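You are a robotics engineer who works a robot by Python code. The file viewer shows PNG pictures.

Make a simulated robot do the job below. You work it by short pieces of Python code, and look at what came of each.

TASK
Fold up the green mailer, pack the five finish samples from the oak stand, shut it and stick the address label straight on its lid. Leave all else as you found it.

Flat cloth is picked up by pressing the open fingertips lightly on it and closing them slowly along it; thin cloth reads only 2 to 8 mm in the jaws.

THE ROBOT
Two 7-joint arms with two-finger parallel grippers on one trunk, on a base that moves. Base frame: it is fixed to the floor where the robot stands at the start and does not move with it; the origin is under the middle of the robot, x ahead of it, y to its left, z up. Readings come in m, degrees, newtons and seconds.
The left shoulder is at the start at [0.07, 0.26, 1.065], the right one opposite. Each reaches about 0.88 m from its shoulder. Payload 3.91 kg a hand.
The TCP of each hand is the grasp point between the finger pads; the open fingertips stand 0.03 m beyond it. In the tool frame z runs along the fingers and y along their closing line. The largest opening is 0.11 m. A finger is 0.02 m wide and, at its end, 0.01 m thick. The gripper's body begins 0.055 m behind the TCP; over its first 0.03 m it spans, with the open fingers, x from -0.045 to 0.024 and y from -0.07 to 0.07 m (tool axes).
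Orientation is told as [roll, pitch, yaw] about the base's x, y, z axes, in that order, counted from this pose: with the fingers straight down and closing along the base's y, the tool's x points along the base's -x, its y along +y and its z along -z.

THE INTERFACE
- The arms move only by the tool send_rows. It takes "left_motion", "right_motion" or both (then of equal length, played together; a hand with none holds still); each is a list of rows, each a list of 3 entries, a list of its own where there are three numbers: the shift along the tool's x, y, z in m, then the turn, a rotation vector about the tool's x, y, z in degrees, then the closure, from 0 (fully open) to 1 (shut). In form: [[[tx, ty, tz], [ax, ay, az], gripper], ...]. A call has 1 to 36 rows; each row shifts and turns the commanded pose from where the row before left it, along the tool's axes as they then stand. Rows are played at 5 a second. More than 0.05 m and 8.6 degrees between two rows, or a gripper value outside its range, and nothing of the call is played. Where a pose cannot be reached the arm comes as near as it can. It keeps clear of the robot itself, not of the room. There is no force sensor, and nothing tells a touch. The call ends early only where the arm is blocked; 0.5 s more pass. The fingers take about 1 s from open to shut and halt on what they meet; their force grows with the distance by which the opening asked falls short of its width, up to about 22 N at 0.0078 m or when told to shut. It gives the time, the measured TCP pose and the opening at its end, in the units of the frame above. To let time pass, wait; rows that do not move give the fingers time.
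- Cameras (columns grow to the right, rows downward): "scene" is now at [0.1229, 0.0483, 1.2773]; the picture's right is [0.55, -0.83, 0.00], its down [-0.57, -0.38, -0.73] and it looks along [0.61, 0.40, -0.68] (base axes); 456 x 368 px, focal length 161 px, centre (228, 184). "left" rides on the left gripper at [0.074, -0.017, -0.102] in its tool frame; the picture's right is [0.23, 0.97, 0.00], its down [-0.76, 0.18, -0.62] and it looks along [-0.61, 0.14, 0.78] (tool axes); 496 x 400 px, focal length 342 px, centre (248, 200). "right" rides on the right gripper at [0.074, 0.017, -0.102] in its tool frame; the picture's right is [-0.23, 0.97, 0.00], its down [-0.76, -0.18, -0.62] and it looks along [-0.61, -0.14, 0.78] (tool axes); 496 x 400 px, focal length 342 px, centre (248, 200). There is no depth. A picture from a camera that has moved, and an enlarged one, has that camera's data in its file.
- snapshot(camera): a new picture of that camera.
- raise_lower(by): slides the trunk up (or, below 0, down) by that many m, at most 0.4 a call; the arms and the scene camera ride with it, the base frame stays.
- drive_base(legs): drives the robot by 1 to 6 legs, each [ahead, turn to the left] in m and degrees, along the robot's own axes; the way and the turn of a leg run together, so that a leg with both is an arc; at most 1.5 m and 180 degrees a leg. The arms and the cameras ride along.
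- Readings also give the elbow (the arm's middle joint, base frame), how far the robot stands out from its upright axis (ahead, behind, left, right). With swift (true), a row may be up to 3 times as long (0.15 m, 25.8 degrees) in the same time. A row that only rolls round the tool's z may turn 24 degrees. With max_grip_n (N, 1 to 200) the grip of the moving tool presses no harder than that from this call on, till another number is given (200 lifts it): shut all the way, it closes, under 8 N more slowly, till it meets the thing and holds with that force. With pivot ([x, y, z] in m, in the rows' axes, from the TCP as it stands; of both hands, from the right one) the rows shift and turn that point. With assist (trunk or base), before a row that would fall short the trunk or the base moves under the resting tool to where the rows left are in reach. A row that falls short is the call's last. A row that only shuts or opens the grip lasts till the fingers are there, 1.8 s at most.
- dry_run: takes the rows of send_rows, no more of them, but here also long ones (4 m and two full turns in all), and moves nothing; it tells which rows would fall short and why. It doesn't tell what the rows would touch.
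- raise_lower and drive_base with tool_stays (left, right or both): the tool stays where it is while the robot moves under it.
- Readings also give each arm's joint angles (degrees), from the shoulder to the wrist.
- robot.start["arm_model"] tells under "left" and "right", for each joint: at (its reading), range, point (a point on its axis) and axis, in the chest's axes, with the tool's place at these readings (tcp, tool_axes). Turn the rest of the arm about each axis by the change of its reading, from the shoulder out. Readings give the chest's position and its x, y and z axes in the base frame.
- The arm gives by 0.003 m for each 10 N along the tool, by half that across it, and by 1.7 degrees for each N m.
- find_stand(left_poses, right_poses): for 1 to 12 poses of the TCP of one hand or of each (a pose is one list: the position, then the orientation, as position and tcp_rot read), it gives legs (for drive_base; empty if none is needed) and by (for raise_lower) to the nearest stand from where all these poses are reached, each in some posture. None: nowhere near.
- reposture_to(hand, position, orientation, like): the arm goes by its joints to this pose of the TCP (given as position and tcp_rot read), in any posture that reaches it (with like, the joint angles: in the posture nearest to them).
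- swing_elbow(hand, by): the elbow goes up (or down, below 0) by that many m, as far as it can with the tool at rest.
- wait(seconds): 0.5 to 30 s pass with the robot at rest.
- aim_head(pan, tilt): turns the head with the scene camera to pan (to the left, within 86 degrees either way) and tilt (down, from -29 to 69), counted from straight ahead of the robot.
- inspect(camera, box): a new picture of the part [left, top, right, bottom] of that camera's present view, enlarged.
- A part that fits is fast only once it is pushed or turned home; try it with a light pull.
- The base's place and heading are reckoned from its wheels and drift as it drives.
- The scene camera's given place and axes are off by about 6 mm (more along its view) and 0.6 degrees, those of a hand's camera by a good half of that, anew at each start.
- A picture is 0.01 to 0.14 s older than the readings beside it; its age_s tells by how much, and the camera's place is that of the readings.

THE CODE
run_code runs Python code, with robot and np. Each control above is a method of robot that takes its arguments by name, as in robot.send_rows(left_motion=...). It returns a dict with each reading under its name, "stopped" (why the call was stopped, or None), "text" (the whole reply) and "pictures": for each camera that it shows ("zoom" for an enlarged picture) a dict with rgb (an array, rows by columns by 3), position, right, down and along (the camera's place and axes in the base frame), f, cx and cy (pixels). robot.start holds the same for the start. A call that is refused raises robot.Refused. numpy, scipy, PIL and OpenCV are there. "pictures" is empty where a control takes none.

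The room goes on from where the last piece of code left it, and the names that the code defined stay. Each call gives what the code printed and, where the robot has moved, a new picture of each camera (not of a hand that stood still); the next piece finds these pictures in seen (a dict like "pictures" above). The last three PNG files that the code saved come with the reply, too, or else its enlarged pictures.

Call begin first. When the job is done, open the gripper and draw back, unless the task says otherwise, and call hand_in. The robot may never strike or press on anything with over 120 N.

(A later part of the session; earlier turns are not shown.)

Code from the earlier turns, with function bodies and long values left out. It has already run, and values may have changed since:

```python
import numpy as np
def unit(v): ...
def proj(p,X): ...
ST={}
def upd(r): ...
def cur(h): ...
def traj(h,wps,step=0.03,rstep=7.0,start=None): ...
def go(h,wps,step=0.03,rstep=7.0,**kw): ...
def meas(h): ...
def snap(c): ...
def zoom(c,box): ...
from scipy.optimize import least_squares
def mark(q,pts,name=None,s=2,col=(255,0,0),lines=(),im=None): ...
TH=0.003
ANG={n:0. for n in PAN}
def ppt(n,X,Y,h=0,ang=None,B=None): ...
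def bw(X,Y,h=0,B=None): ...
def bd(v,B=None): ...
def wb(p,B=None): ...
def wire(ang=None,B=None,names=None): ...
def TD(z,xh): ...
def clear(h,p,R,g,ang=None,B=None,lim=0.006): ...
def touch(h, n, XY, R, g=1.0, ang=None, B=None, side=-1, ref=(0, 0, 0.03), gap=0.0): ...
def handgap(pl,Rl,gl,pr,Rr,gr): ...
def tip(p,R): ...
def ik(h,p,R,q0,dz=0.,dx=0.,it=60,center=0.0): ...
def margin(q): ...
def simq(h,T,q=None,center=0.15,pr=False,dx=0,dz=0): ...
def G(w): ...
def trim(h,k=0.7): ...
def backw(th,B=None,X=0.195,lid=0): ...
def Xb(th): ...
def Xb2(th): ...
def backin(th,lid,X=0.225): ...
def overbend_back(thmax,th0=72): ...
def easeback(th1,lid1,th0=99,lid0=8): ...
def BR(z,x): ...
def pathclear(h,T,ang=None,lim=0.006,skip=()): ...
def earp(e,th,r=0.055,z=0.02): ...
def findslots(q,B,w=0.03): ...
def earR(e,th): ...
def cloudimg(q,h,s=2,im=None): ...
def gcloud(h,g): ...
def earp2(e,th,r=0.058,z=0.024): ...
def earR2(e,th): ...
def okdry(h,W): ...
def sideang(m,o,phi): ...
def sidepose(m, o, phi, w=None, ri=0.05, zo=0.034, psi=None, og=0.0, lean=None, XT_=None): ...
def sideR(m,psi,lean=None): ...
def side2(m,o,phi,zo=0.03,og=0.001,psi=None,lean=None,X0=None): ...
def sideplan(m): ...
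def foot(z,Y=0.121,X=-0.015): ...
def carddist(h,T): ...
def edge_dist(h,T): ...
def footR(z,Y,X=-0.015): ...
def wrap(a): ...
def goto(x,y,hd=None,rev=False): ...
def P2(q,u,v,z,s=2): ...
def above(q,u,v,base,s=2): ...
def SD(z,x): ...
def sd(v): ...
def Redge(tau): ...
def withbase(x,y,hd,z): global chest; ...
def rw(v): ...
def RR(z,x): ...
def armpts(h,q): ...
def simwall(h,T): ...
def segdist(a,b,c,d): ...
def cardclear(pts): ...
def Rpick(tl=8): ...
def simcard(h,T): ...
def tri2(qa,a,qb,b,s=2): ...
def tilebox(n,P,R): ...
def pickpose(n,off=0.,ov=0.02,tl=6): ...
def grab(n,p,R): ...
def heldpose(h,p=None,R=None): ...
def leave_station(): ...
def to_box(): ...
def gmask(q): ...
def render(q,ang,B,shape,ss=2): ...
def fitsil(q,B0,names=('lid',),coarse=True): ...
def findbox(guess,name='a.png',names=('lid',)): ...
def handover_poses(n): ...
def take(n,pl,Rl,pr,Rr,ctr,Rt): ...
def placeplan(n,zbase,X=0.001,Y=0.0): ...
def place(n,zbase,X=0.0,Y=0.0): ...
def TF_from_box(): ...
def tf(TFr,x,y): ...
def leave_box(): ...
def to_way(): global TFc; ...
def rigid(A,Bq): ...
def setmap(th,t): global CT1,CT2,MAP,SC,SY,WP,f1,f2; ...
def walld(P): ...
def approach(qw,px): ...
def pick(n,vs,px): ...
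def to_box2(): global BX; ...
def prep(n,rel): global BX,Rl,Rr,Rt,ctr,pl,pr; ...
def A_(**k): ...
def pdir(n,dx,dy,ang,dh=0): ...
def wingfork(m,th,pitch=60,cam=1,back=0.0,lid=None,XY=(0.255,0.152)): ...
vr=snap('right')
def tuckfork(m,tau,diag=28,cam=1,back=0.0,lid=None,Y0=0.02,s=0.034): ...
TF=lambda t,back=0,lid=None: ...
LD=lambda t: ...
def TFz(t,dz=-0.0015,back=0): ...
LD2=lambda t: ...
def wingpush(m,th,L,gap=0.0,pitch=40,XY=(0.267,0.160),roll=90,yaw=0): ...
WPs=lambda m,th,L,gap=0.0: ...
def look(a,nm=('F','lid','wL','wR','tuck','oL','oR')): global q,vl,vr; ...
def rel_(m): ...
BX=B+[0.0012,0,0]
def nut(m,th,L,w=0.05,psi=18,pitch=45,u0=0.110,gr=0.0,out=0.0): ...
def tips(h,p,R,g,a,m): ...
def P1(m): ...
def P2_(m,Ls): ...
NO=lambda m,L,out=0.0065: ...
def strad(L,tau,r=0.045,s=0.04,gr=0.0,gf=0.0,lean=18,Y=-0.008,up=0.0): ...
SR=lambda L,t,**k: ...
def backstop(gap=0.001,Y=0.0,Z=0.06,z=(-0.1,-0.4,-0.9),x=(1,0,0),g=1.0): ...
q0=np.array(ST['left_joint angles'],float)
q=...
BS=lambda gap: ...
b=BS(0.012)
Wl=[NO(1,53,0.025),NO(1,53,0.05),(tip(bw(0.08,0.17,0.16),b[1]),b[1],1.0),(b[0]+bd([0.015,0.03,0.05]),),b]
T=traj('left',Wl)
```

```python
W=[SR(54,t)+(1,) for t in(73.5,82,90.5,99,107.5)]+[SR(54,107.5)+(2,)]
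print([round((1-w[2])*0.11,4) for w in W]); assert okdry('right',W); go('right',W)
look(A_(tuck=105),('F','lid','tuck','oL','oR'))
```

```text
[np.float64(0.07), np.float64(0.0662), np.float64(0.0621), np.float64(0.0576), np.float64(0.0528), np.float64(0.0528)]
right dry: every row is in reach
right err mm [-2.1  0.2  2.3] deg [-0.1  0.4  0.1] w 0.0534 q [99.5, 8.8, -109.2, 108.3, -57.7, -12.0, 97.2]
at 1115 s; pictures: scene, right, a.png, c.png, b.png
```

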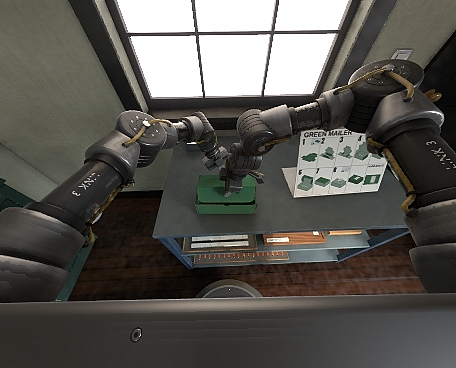

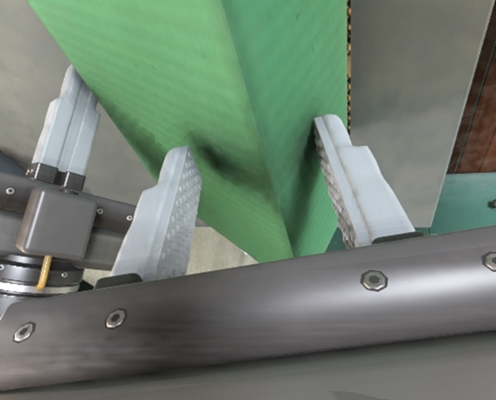

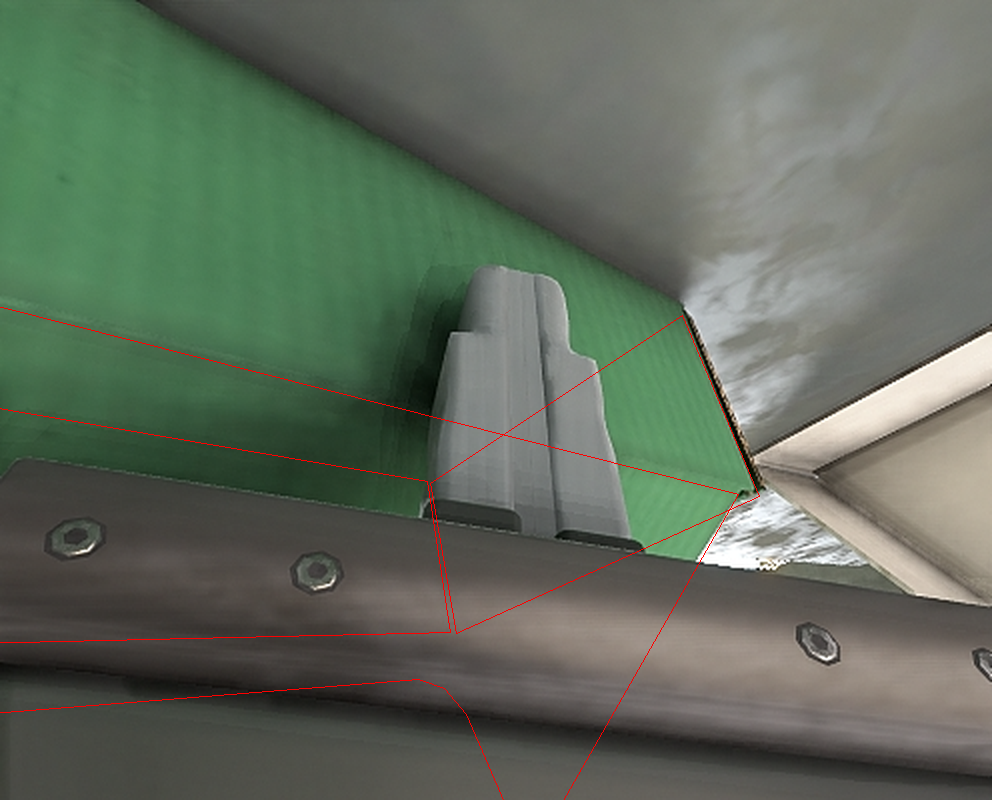

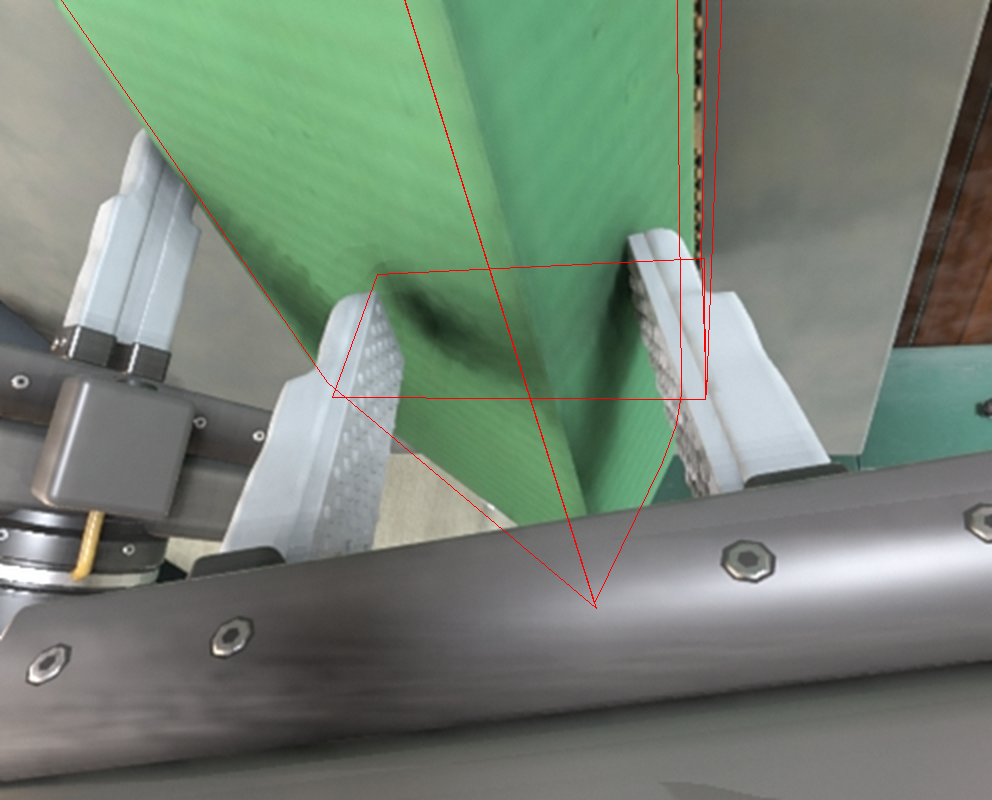

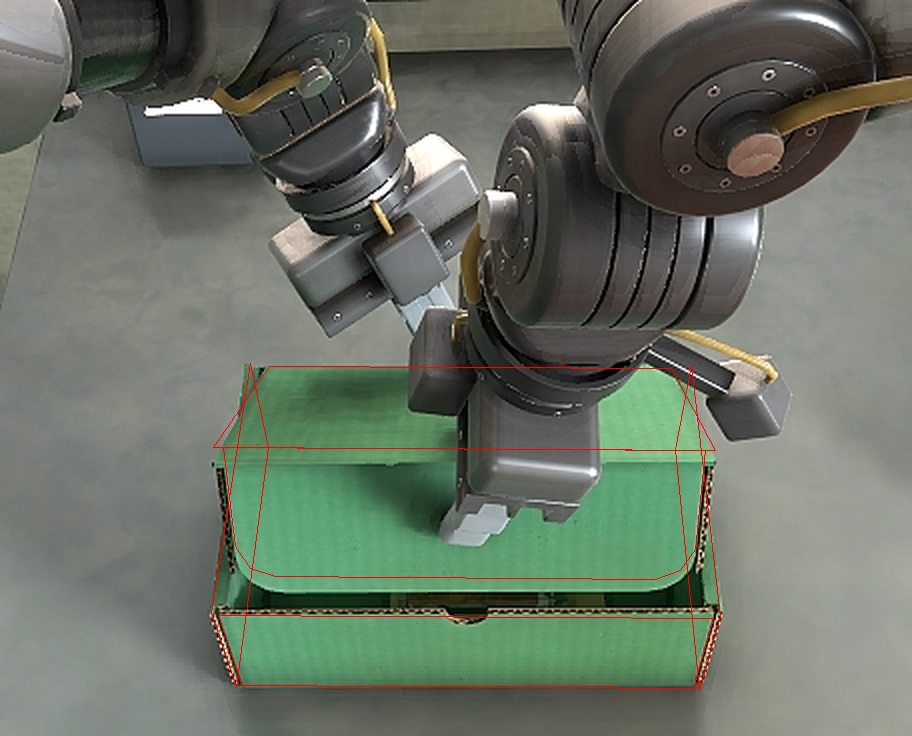

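```python
def linefit(obs,x0):
    def res(x):
        B_=BX.copy(); B_[:2]+=bd([x[0]*1e-3,0,0])[:2]; a=A_(lid=x[1],tuck=x[2]); r=[]
        for cam,n,X,h,uv,wt in obs:
            A,Bq=[np.array(proj(cam,ppt(n,X,Y,h,a,B_)))*2 for Y in(-0.06,0.06)]; d=unit(Bq-A)
            r.append(wt*(d[0]*(uv[1]-A[1])-d[1]*(uv[0]-A[0])))
        return r
    s=least_squares(res,x0); print('dX,L,tau',s.x.round(1),'res',np.round(s.fun,1))
    B_=BX.copy(); B_[:2]+=bd([s.x[0]*1e-3,0,0])[:2]; a=A_(lid=s.x[1],tuck=s.x[2])
    print('tuck tip',np.round(wb(ppt('tuck',0.39,0,-TH/2,a,B_),B_),4),'wall top inner',np.round(wb(ppt('F',-0.1595,0,TH/2,a,B_),B_),4)); return s.x
obs=[(q,'lid',0.316,0,(300,462),1),(q,'lid',0.316,0,(650,463),1),(q,'tuck',0.39,-TH/2,(350,591),1),(q,'tuck',0.39,-TH/2,(600,591),1),(q,'F',-0.1595,0,(350,610),1),(q,'F',-0.1595,0,(600,610),1),(q,'F',-0.0805,-TH/2,(450,687),1),
(vr,'tuck',0.39,-TH/2,(694,20),1),(vr,'tuck',0.39,-TH/2,(694,200),1),(vr,'F',-0.1595,-TH/2,(703,20),1),(vr,'F',-0.1595,-TH/2,(702,200),1),(vr,'lid',0.316,-TH/2,(440,10),0.5),(vr,'lid',0.316,-TH/2,(545,380),0.5)]
x=linefit(obs,[3,57,100])
```

```text
dX,L,tau [  4.7  58.  100.6] res [ 0.2  0.9  0.8  2.2 -2.3 -0.8 -5.6  0.1 -1.2  3.5  0.6 -0.8 -1.5]
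tuck tip [-0.0814 -0.      0.0923] wall top inner [-0.0811 -0.      0.079 ]
at 1115 s; pictures: none, as the robot has not moved
```

```python
BX[:2]+=bd([0.0042,0,0])[:2]; ANG.update(lid=58.,tuck=100.6)
def incoord(n,P,a):
    O=ppt(n,0.316,0,0,a); return np.array([(P-O)@pdir(n,1,0,a),(P-O)@pdir(n,0,1,a),(P-O)@pdir(n,0,0,a,1)])
p,R=meas('right'); w=ST['right_gripper_width']; pc,Rc,gc=cur('right')
for sg in(1,-1):
    P=p+R@[0.01,sg*w/2,0.03]; print(sg,'tuck',incoord('tuck',P,A_()).round(4),'lid',incoord('lid',P,A_()).round(4))
sc_=incoord('tuck',pc+Rc@[0.01,(1-gc)*0.055,0.03],A_()); print(sc_)
```

```text
1 tuck [ 0.0295 -0.0073 -0.0042] lid [-0.0013 -0.0073  0.0298]
-1 tuck [-0.0006 -0.0072  0.0399] lid [-0.0391 -0.0072 -0.0079]
[ 0.0309 -0.008  -0.001 ]
at 1115 s; pictures: none, as the robot has not moved
```

```python
S2=lambda L,t,gr=0.001: SR(L,t,r=0.042,s=0.031,gf=-0.0005,gr=gr)
W=[S2(58,104.5,0.004)+(2,),S2(58.5,108.5,0.001)+(2,)]
print([round((1-w[2])*0.11,4) for w in W],(1-gc)*0.11)
W=[W[0][:2]+(gc,2),W[1]]
go('right',W)
look(A_(lid=58.5,tuck=107),('F','lid','tuck','oL','oR'))
```

```text
[np.float64(0.0502), np.float64(0.0462)] 0.05283474349633184
right err mm [-1.8  0.4  0.1] deg [ 0.1 -0.1  0.1] w 0.0477 q [98.9, 9.0, -109.3, 108.0, -57.2, -12.4, 96.6]
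at 1116 s; pictures: scene, right, a.png, c.png, b.png
```

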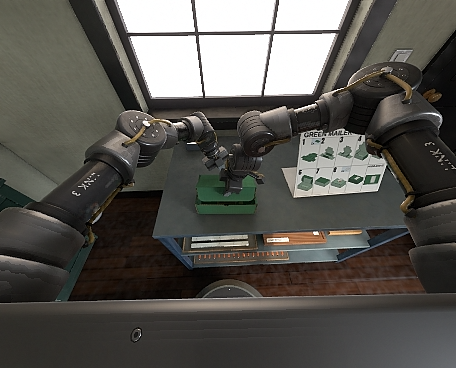

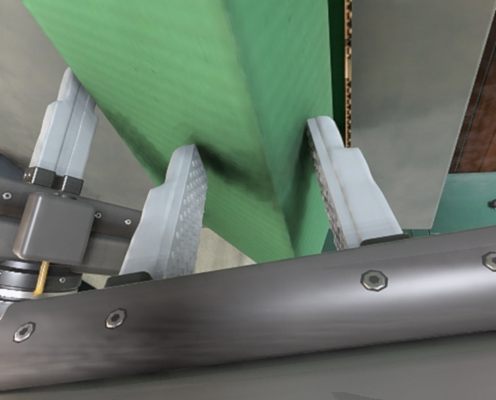

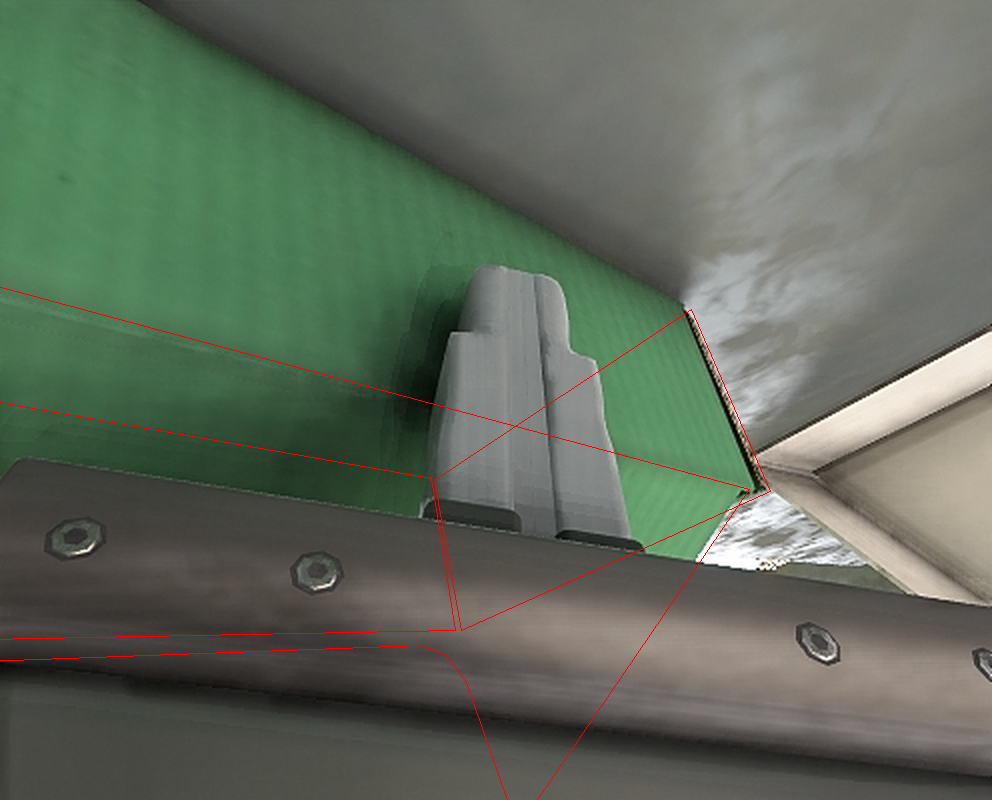

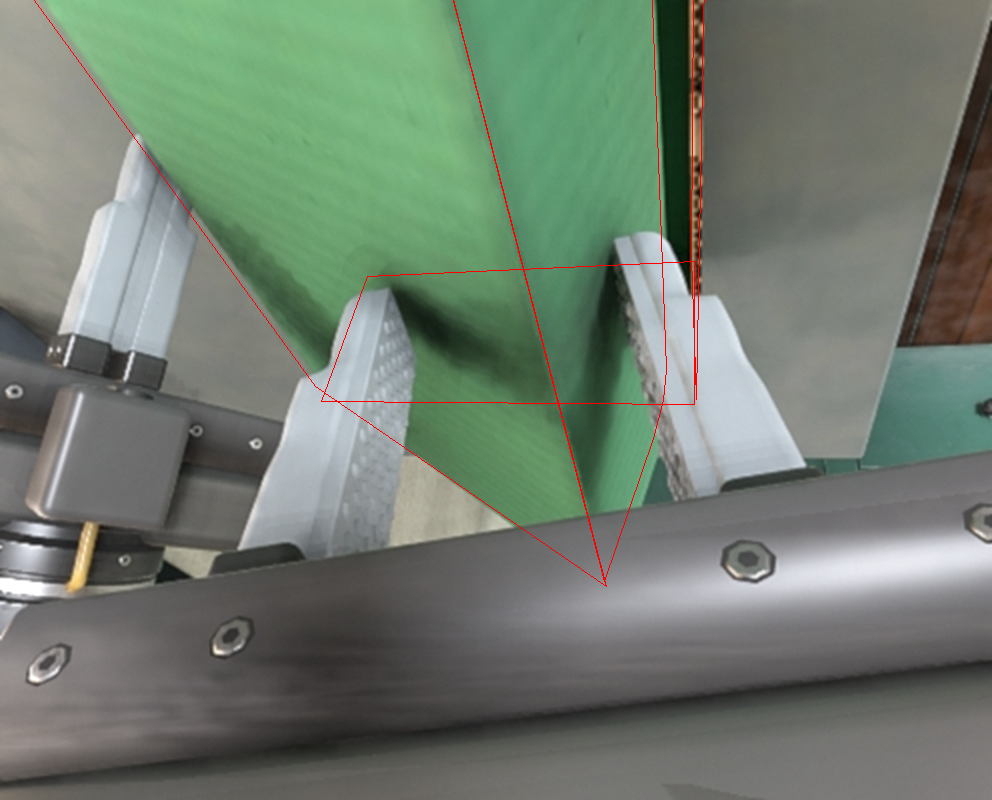

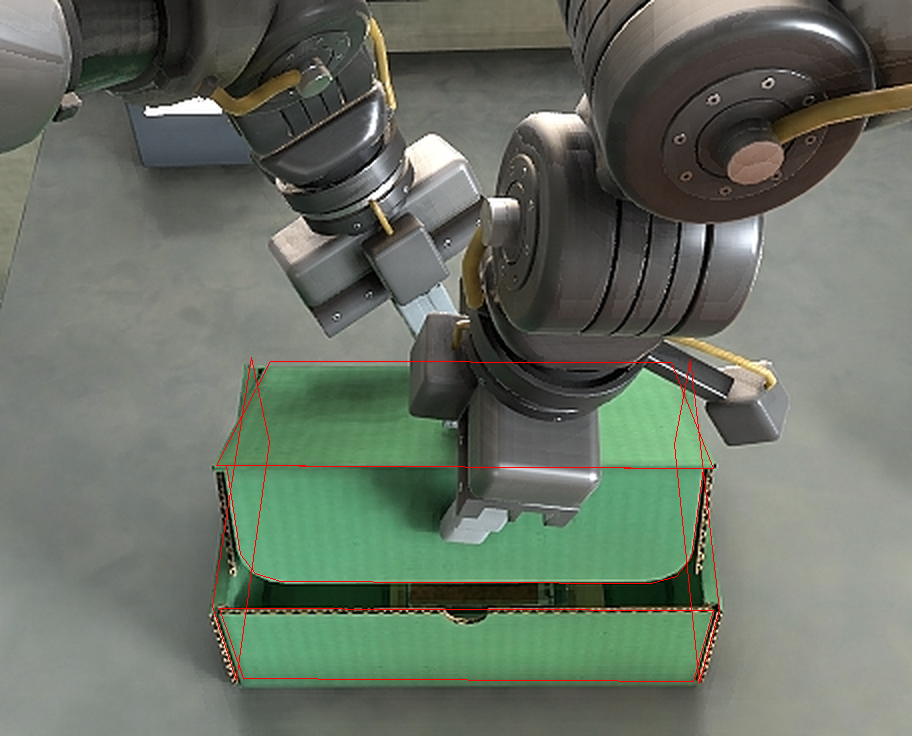

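```python
W=[S2(L,108.5)+(1,) for L in(60.5,62.5,64.5,66.5,68.5,71)]
print(clear('right',*W[-1][:3],A_(lid=71,tuck=107),lim=0.02)); assert okdry('right',W); go('right',W)
look(A_(lid=71,tuck=107),('F','lid','tuck','oL','oR'))
```

```text
{'F': (13.4, 'f+'), 'lid': (1.0, 'f-'), 'tuck': (-1.3, 'f+')}
right dry: every row is in reach
right err mm [-0.6 -0.1 -0.3] deg [ 0.2 -0.   0.1] w 0.0475 q [95.5, 5.3, -114.9, 114.8, -57.7, -33.7, 102.6]
at 1118 s; pictures: scene, right, a.png, c.png, b.png
```

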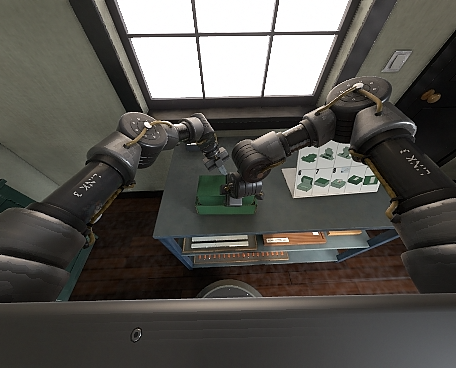

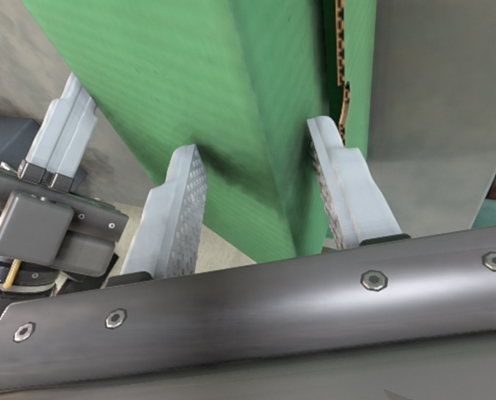

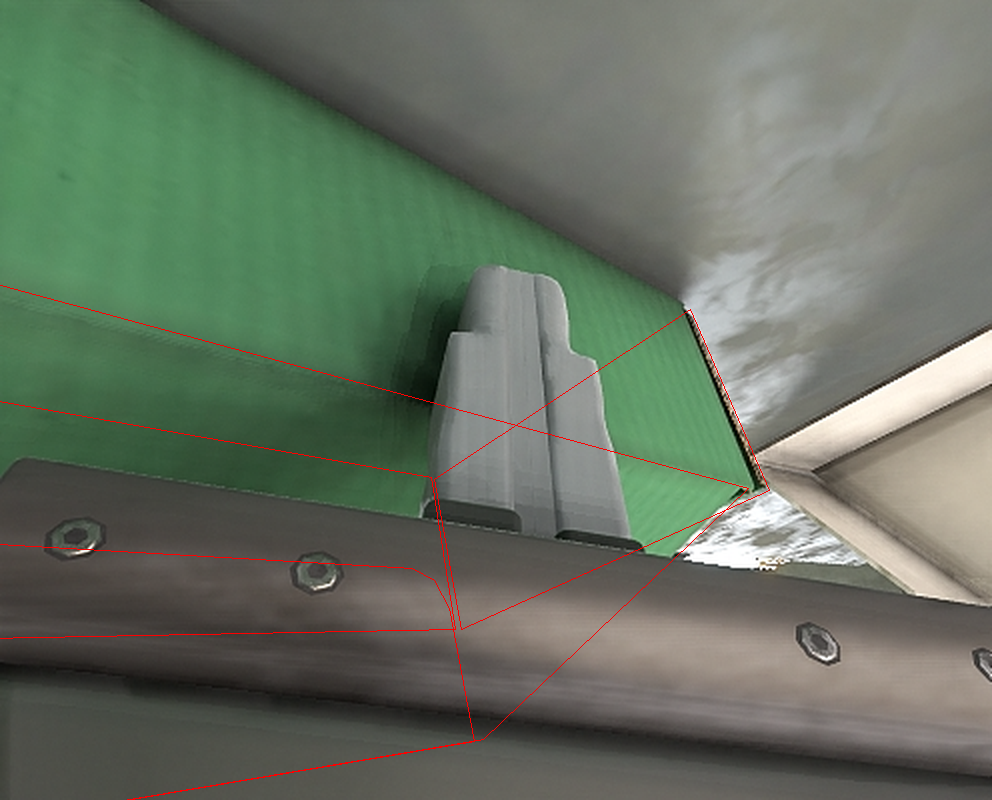

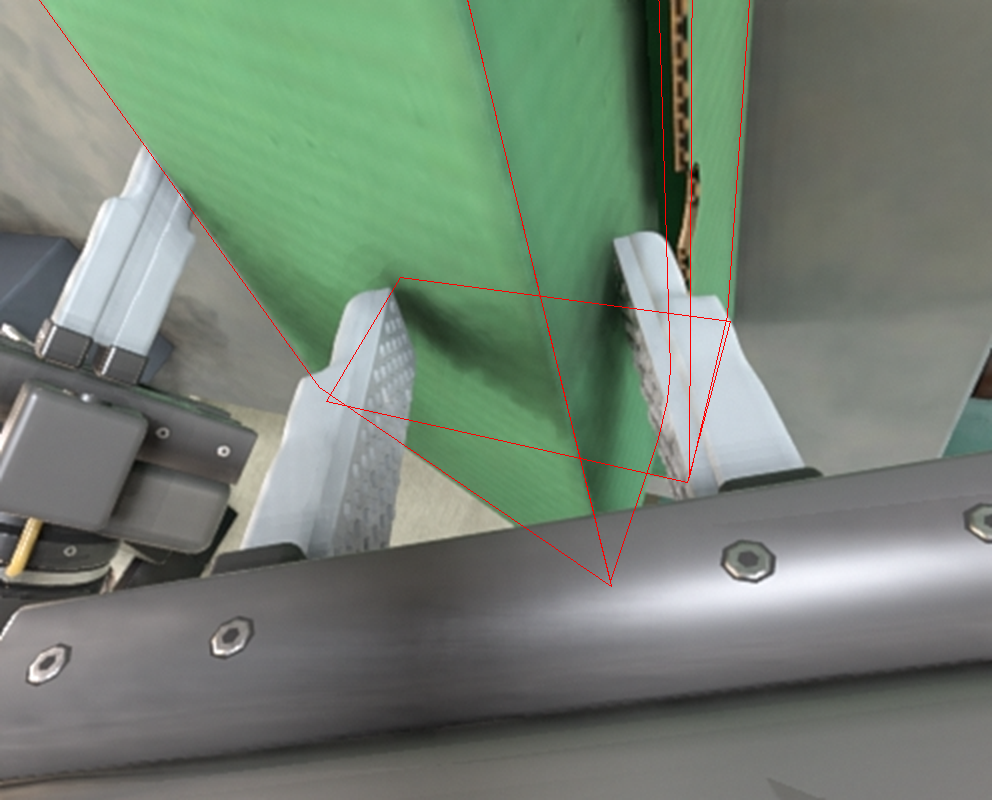

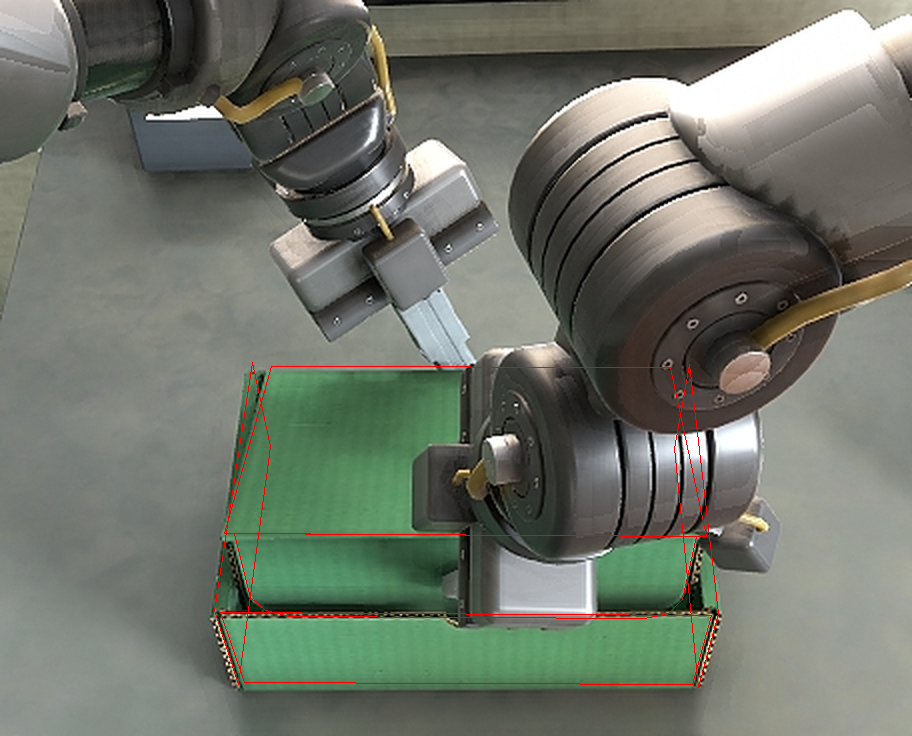

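```python
ANG.update(lid=71.,tuck=102.)
pc,Rc,gc=cur('right'); wc=(1-gc)*0.11
Pr=pc+Rc@[0.01,-wc/2,0.03]; print(incoord('lid',Pr,A_()),np.degrees(np.arctan2(Rc[:,1]@bd([0,0,-1]),Rc[:,1]@bd([-1,0,0]))))
def rearpose(P,beta,w,lean=15):
    c=bd([-np.cos(np.radians(beta)),0,-np.sin(np.radians(beta))]); y=bd([0,1,0]); z0=np.cross(c,y); z0=z0*np.sign(-z0[2])
    cl,sl=np.cos(np.radians(lean)),np.sin(np.radians(lean)); R=TD(cl*z0+sl*y,-cl*y+sl*z0)
    return P-R@[0.01,-w/2,0.03],R,G(w)
b0=np.degrees(np.arctan2(Rc[:,1]@bd([0,0,-1]),Rc[:,1]@bd([-1,0,0])))
W=[rearpose(Pr,b0-4,0.052),rearpose(Pr,b0-10,0.057),rearpose(Pr,b0-17,0.063),rearpose(Pr,b0-24,0.069),rearpose(Pr,4,0.075)]
print([clear('right',*w,A_(),lim=0.012) for w in W]); assert okdry('right',W); go('right',W)
Wl=[BS(0.015),(BS(0.015)[0]+bd([0.0,0.05,0.08]),),(tip(bw(0.02,0.23,0.17),BR([0,-0.45,-0.9],[1,0.6,0])),BR([0,-0.45,-0.9],[1,0.6,0]))]
assert okdry('left',Wl); go('left',Wl)
look(A_(),('F','lid','tuck','oL','oR'))
```

```text
[-0.042  -0.008  -0.0025] 25.71373031907801
[{'lid': (0.9, 'f-'), 'tuck': (2.6, 'f+')}, {'lid': (1.1, 'f-'), 'tuck': (9.8, 'f+')}, {'lid': (0.9, 'f-')}, {'lid': (1.1, 'f-')}, {'lid': (1.0, 'f-')}]
right dry: every row is in reach
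right err mm [1.7 0.5 0.5] deg [0.1 0.3 0. ] w 0.0753 q [95.6, 9.4, -109.8, 104.5, -55.7, -4.5, 94.8]
left dry: every row is in reach
left err mm [-0.3  1.2  1.2] deg [-0.  -0.  -0.4] w 0.0 q [104.1, 40.0, -119.7, 91.7, -47.0, 26.5, -5.7]
at 1122 s; pictures: scene, right, left, a.png, c.png, b.png
```

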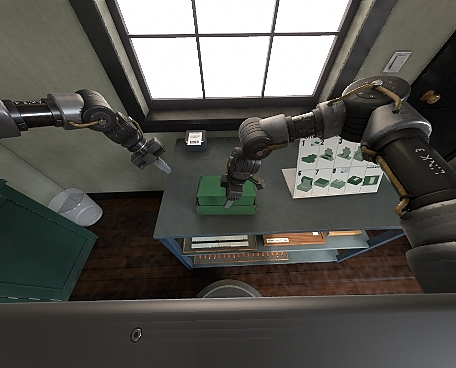

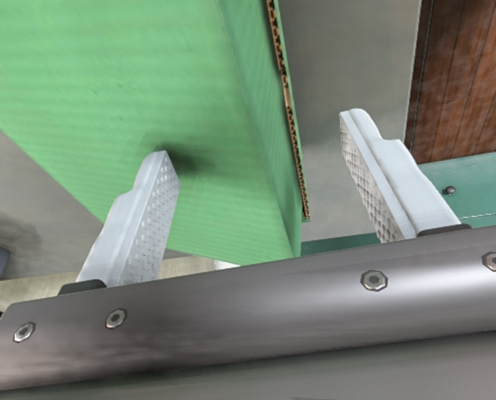

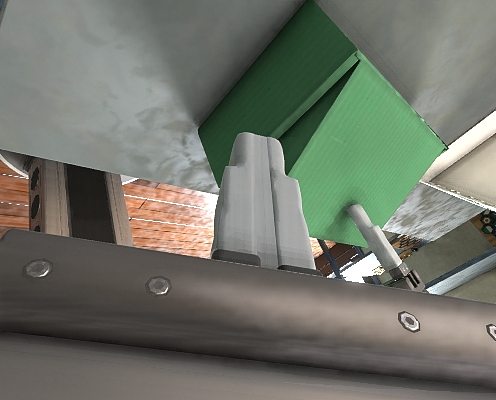

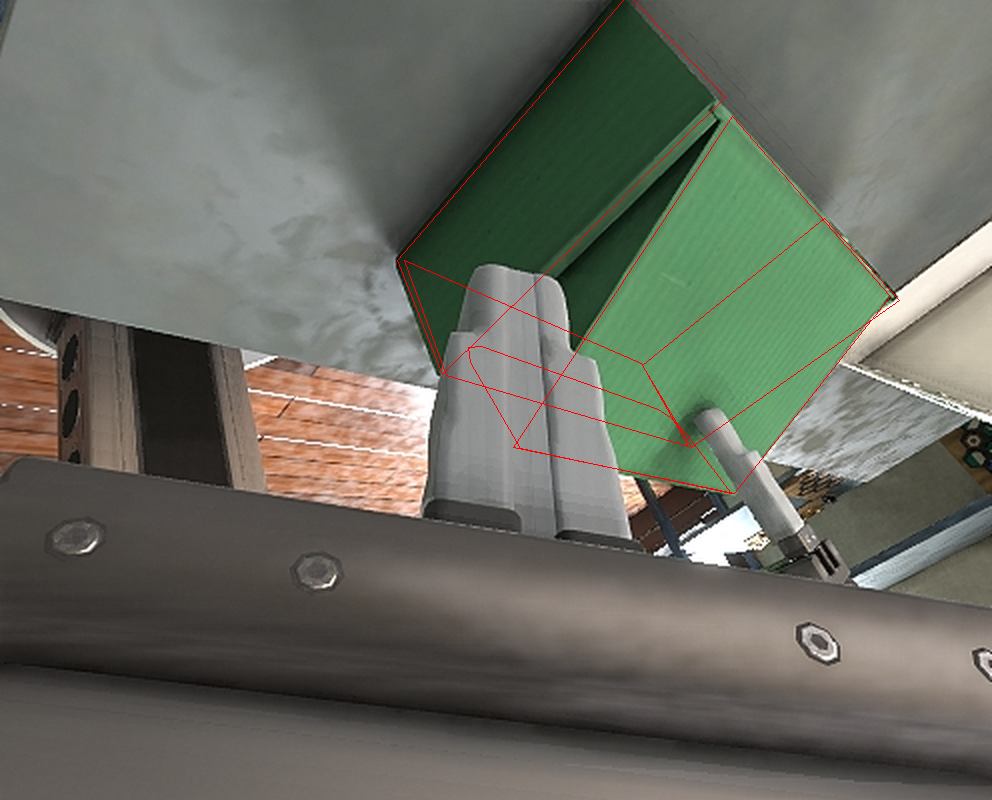

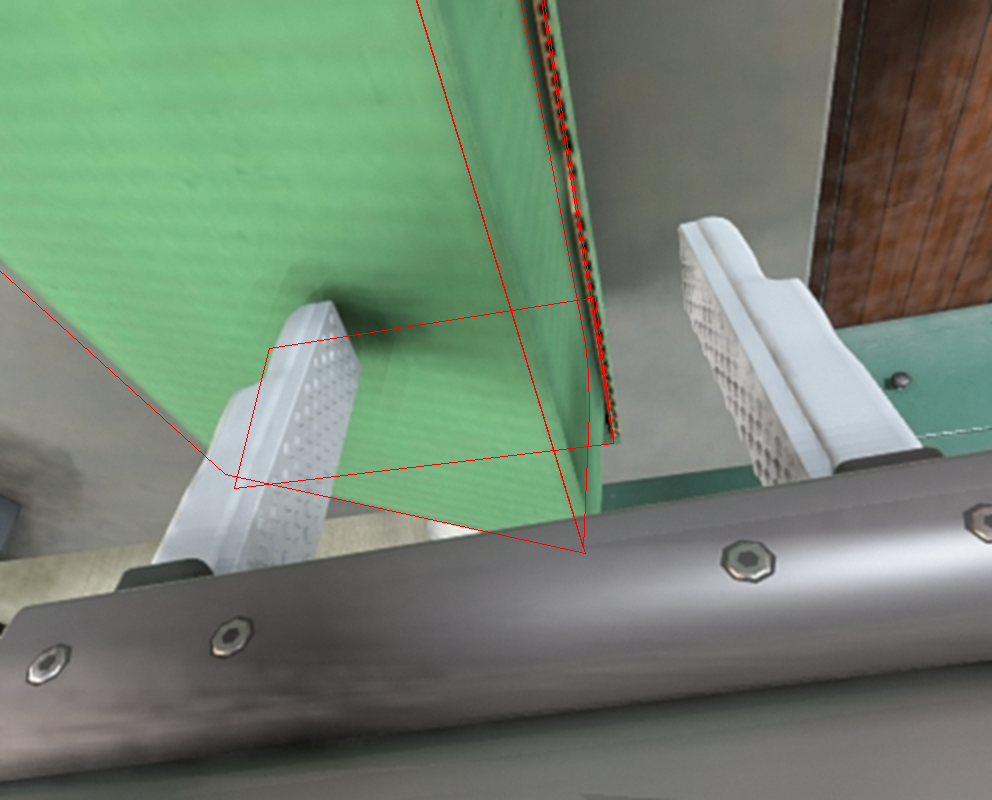

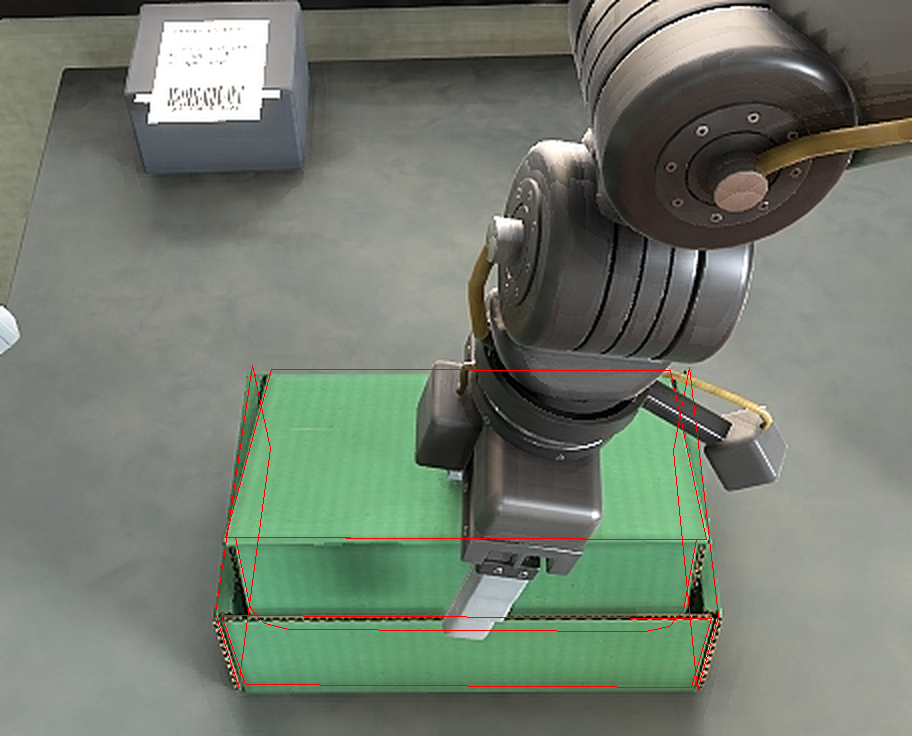

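```python
PD=lambda L,h=-0.002: rearpose(ppt('lid',0.316-0.042,-0.008,h,A_(lid=L)),2,0.075)
W=[PD(L) for L in(72,74,76,78,80,82,84,86,87.5,89)]
assert okdry('right',W); go('right',W)
look(A_(lid=89,tuck=88),('F','lid','oL','oR'))
```

```text
right dry: every row is in reach
right err mm [ 0.9 -0.1 -0.2] deg [ 0.2 -0.4  0.1] w 0.075 q [91.5, 9.0, -111.1, 102.4, -54.3, -6.2, 92.7]
at 1124 s; pictures: scene, right, a.png, c.png, b.png
```

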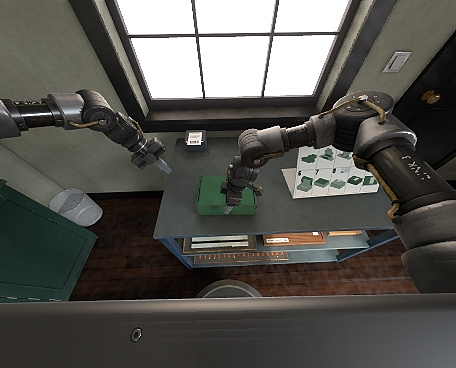

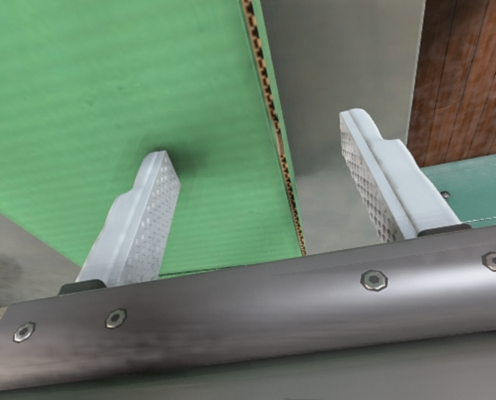

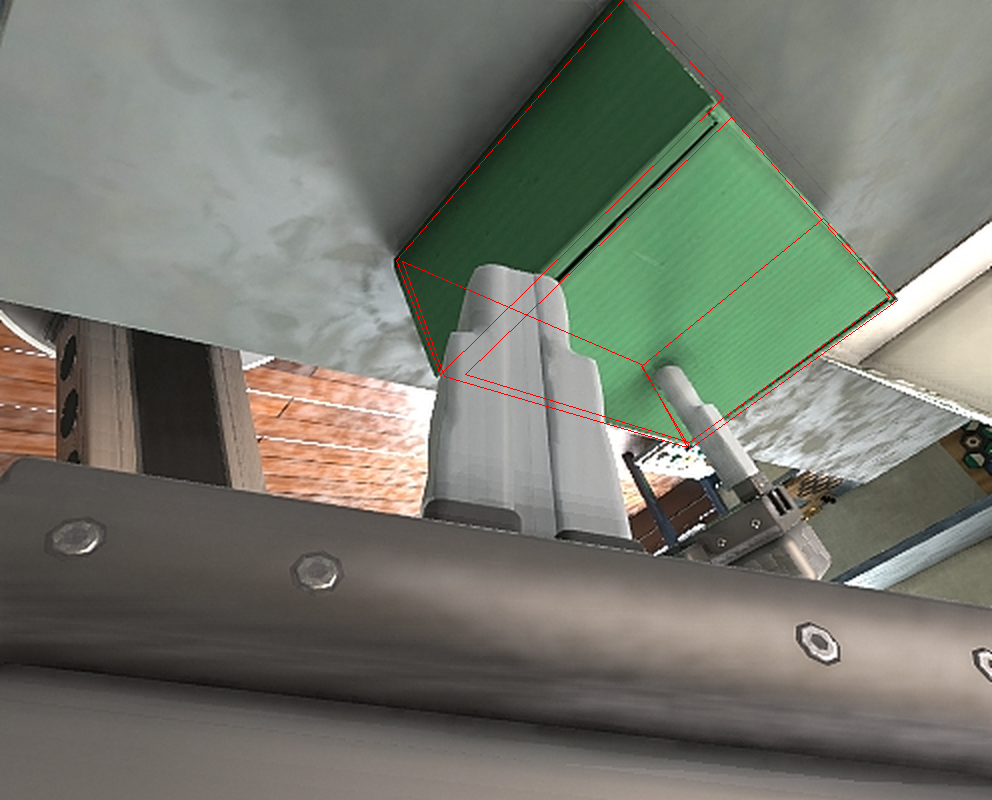

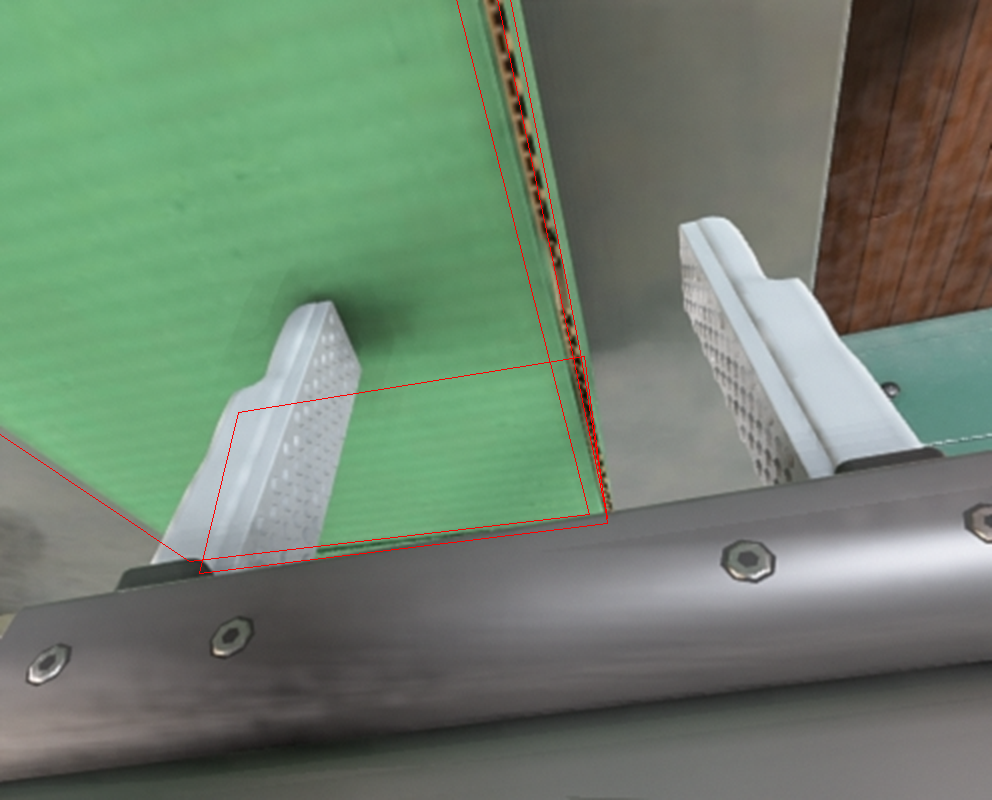

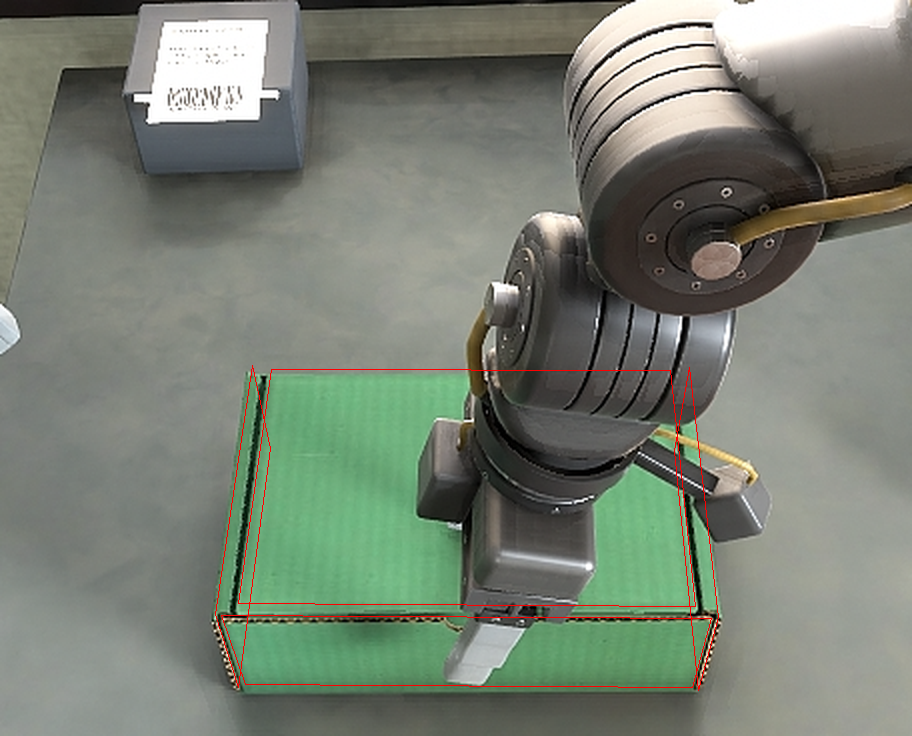

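```python
p,R,g=cur('right')
for d in(0.002,0.004): go('right',[(p-[0,0,d],None,None,2)])
upd(robot.wait(seconds=2))
v0=snap('left')
go('right',[(p+[0,0,0.002],None,None,3),(p+[0,0,0.012],None,None,3),(p+[0,0,0.04],None,None,3)])
upd(robot.wait(seconds=1.5))
look(A_(lid=89,tuck=88),('F','lid','oL','oR'))
```

```text
right err mm [ 0.7 -1.  -0.3] deg [ 0.2 -0.4  0.1] w 0.075 q [91.3, 8.9, -111.2, 102.2, -54.1, -6.4, 92.4]
right err mm [-0.8 -0.5  0.4] deg [ 0.3 -0.3  0. ] w 0.0749 q [91.1, 8.9, -111.3, 102.1, -54.1, -6.4, 92.2]
right err mm [ 1.8 -0.8 -0.9] deg [ 0.2 -0.2  0.1] w 0.075 q [96.7, 9.6, -109.1, 105.3, -56.1, -2.1, 96.0]
at 1131 s; pictures: scene, right, a.png, c.png, b.png
```

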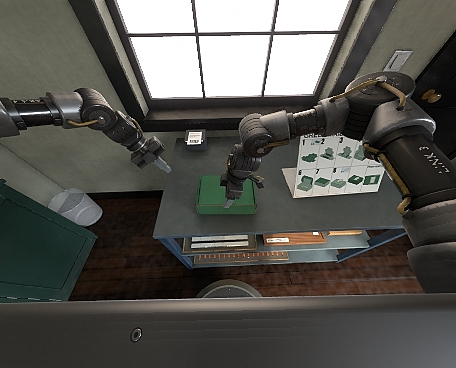

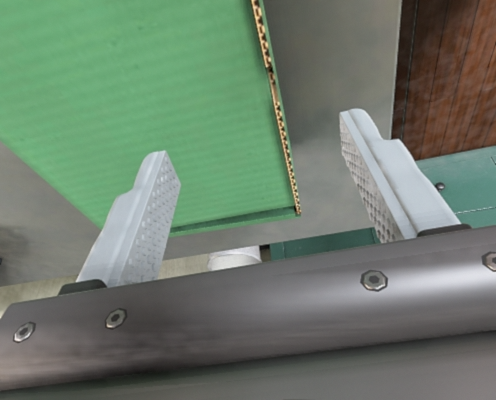

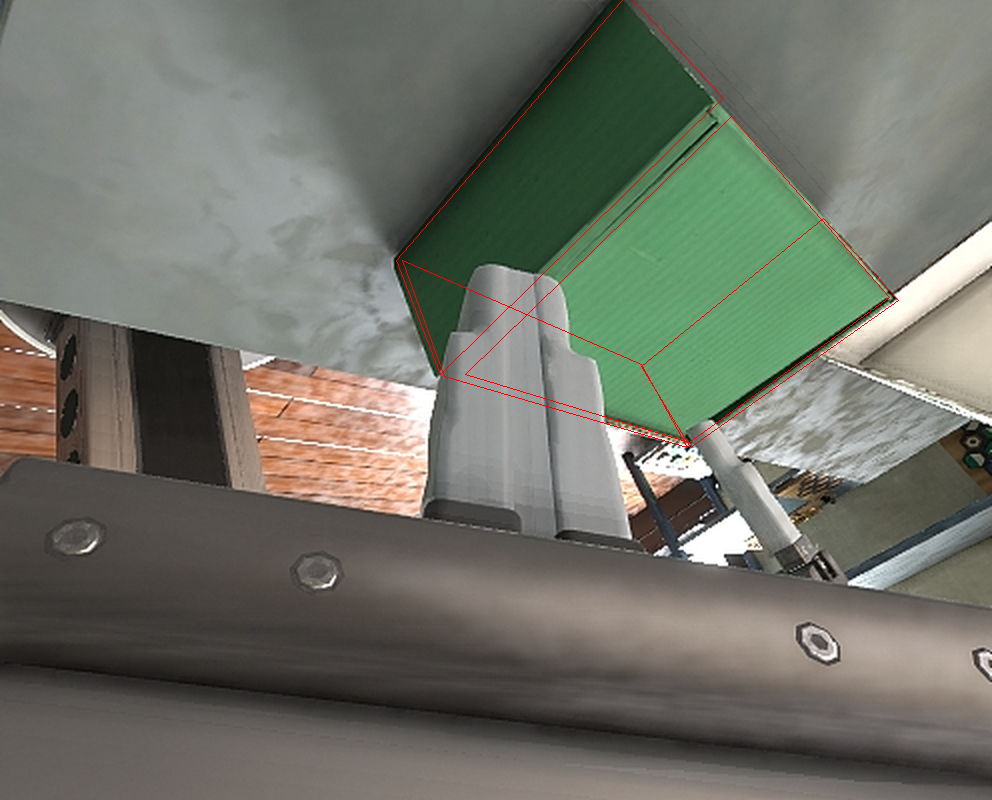

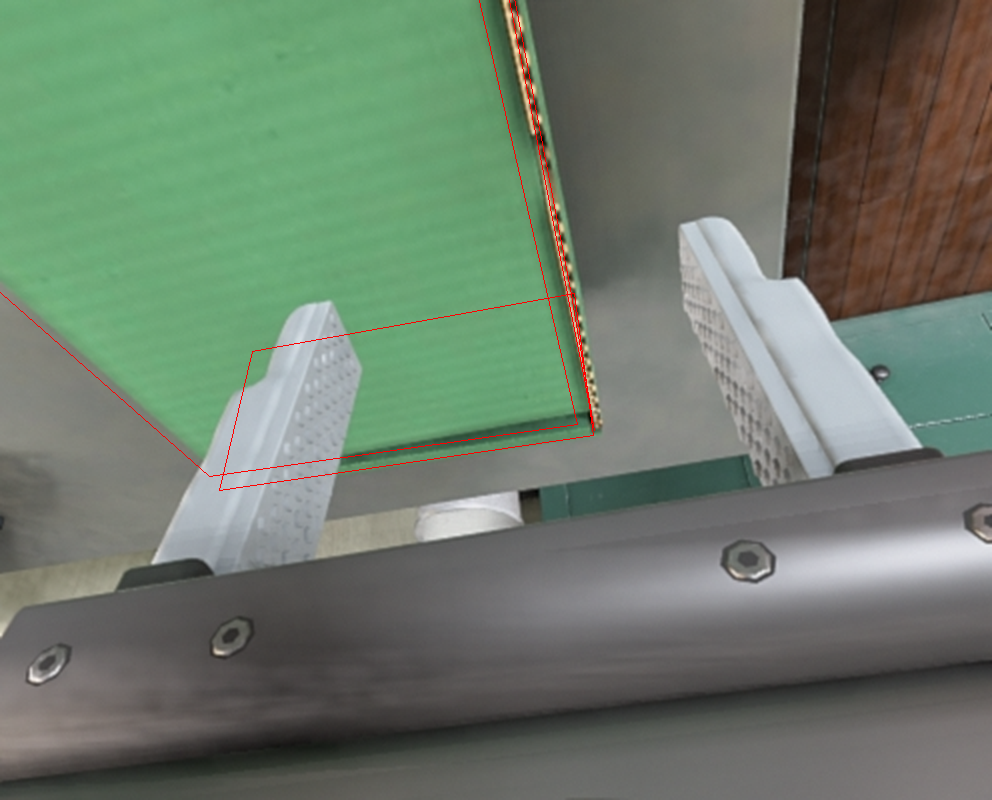

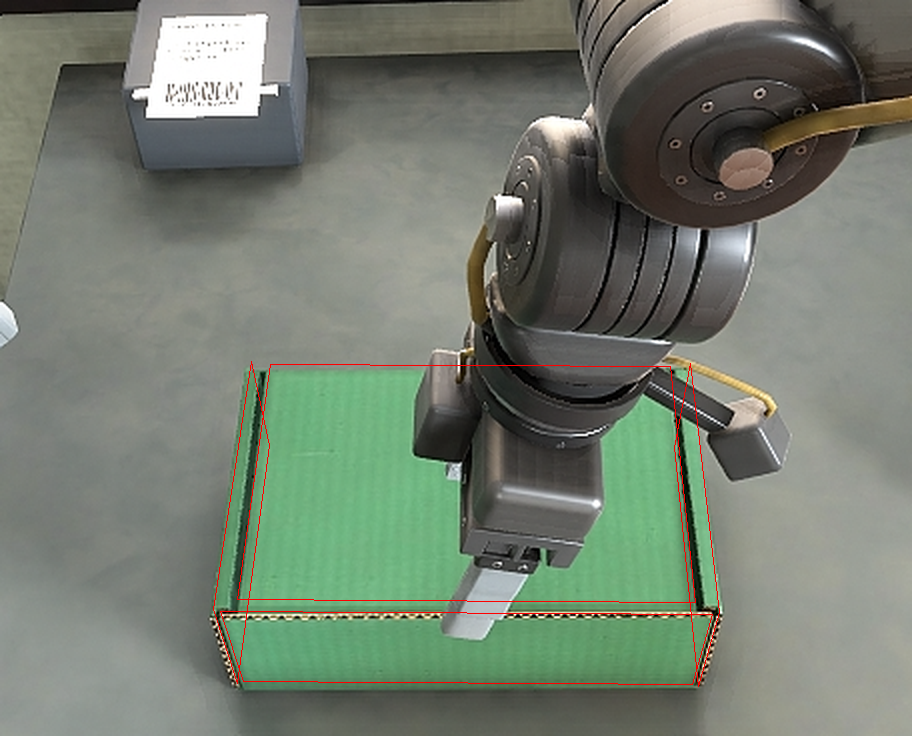

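```python
ANG.update(lid=90.3,tuck=88.,wL=89.,wR=89.)
p,R,g=cur('right')
W=[(p+[0,0,0.06],),(rw([0.40,-0.30,-0.12]),RR([0,0,-1],[0,-1,0]),1.0)]
print(simcard('right',traj('right',W))); assert okdry('right',W); go('right',W)
qd=zoom('scene',[165,115,229,167]); mark(qd,[],'a.png',2)
qb=zoom('scene',[185,160,265,225]); mark(qb,[],'b.png',2,lines=wire(names=['F','lid']))
```

```text
(np.float64(0.326), np.float64(0.236), 6, array([ 130.,   47., -112.,  133.,  -78.,   25.,   84.]))
right dry: every row is in reach
right err mm [ 1.5 -1.5 -1.8] deg [0.3 0.2 0.2] w 0.0 q [132.4, 46.0, -116.9, 132.9, -74.0, 24.4, 83.4]
at 1134 s; pictures: scene, right, a.png, b.png
```

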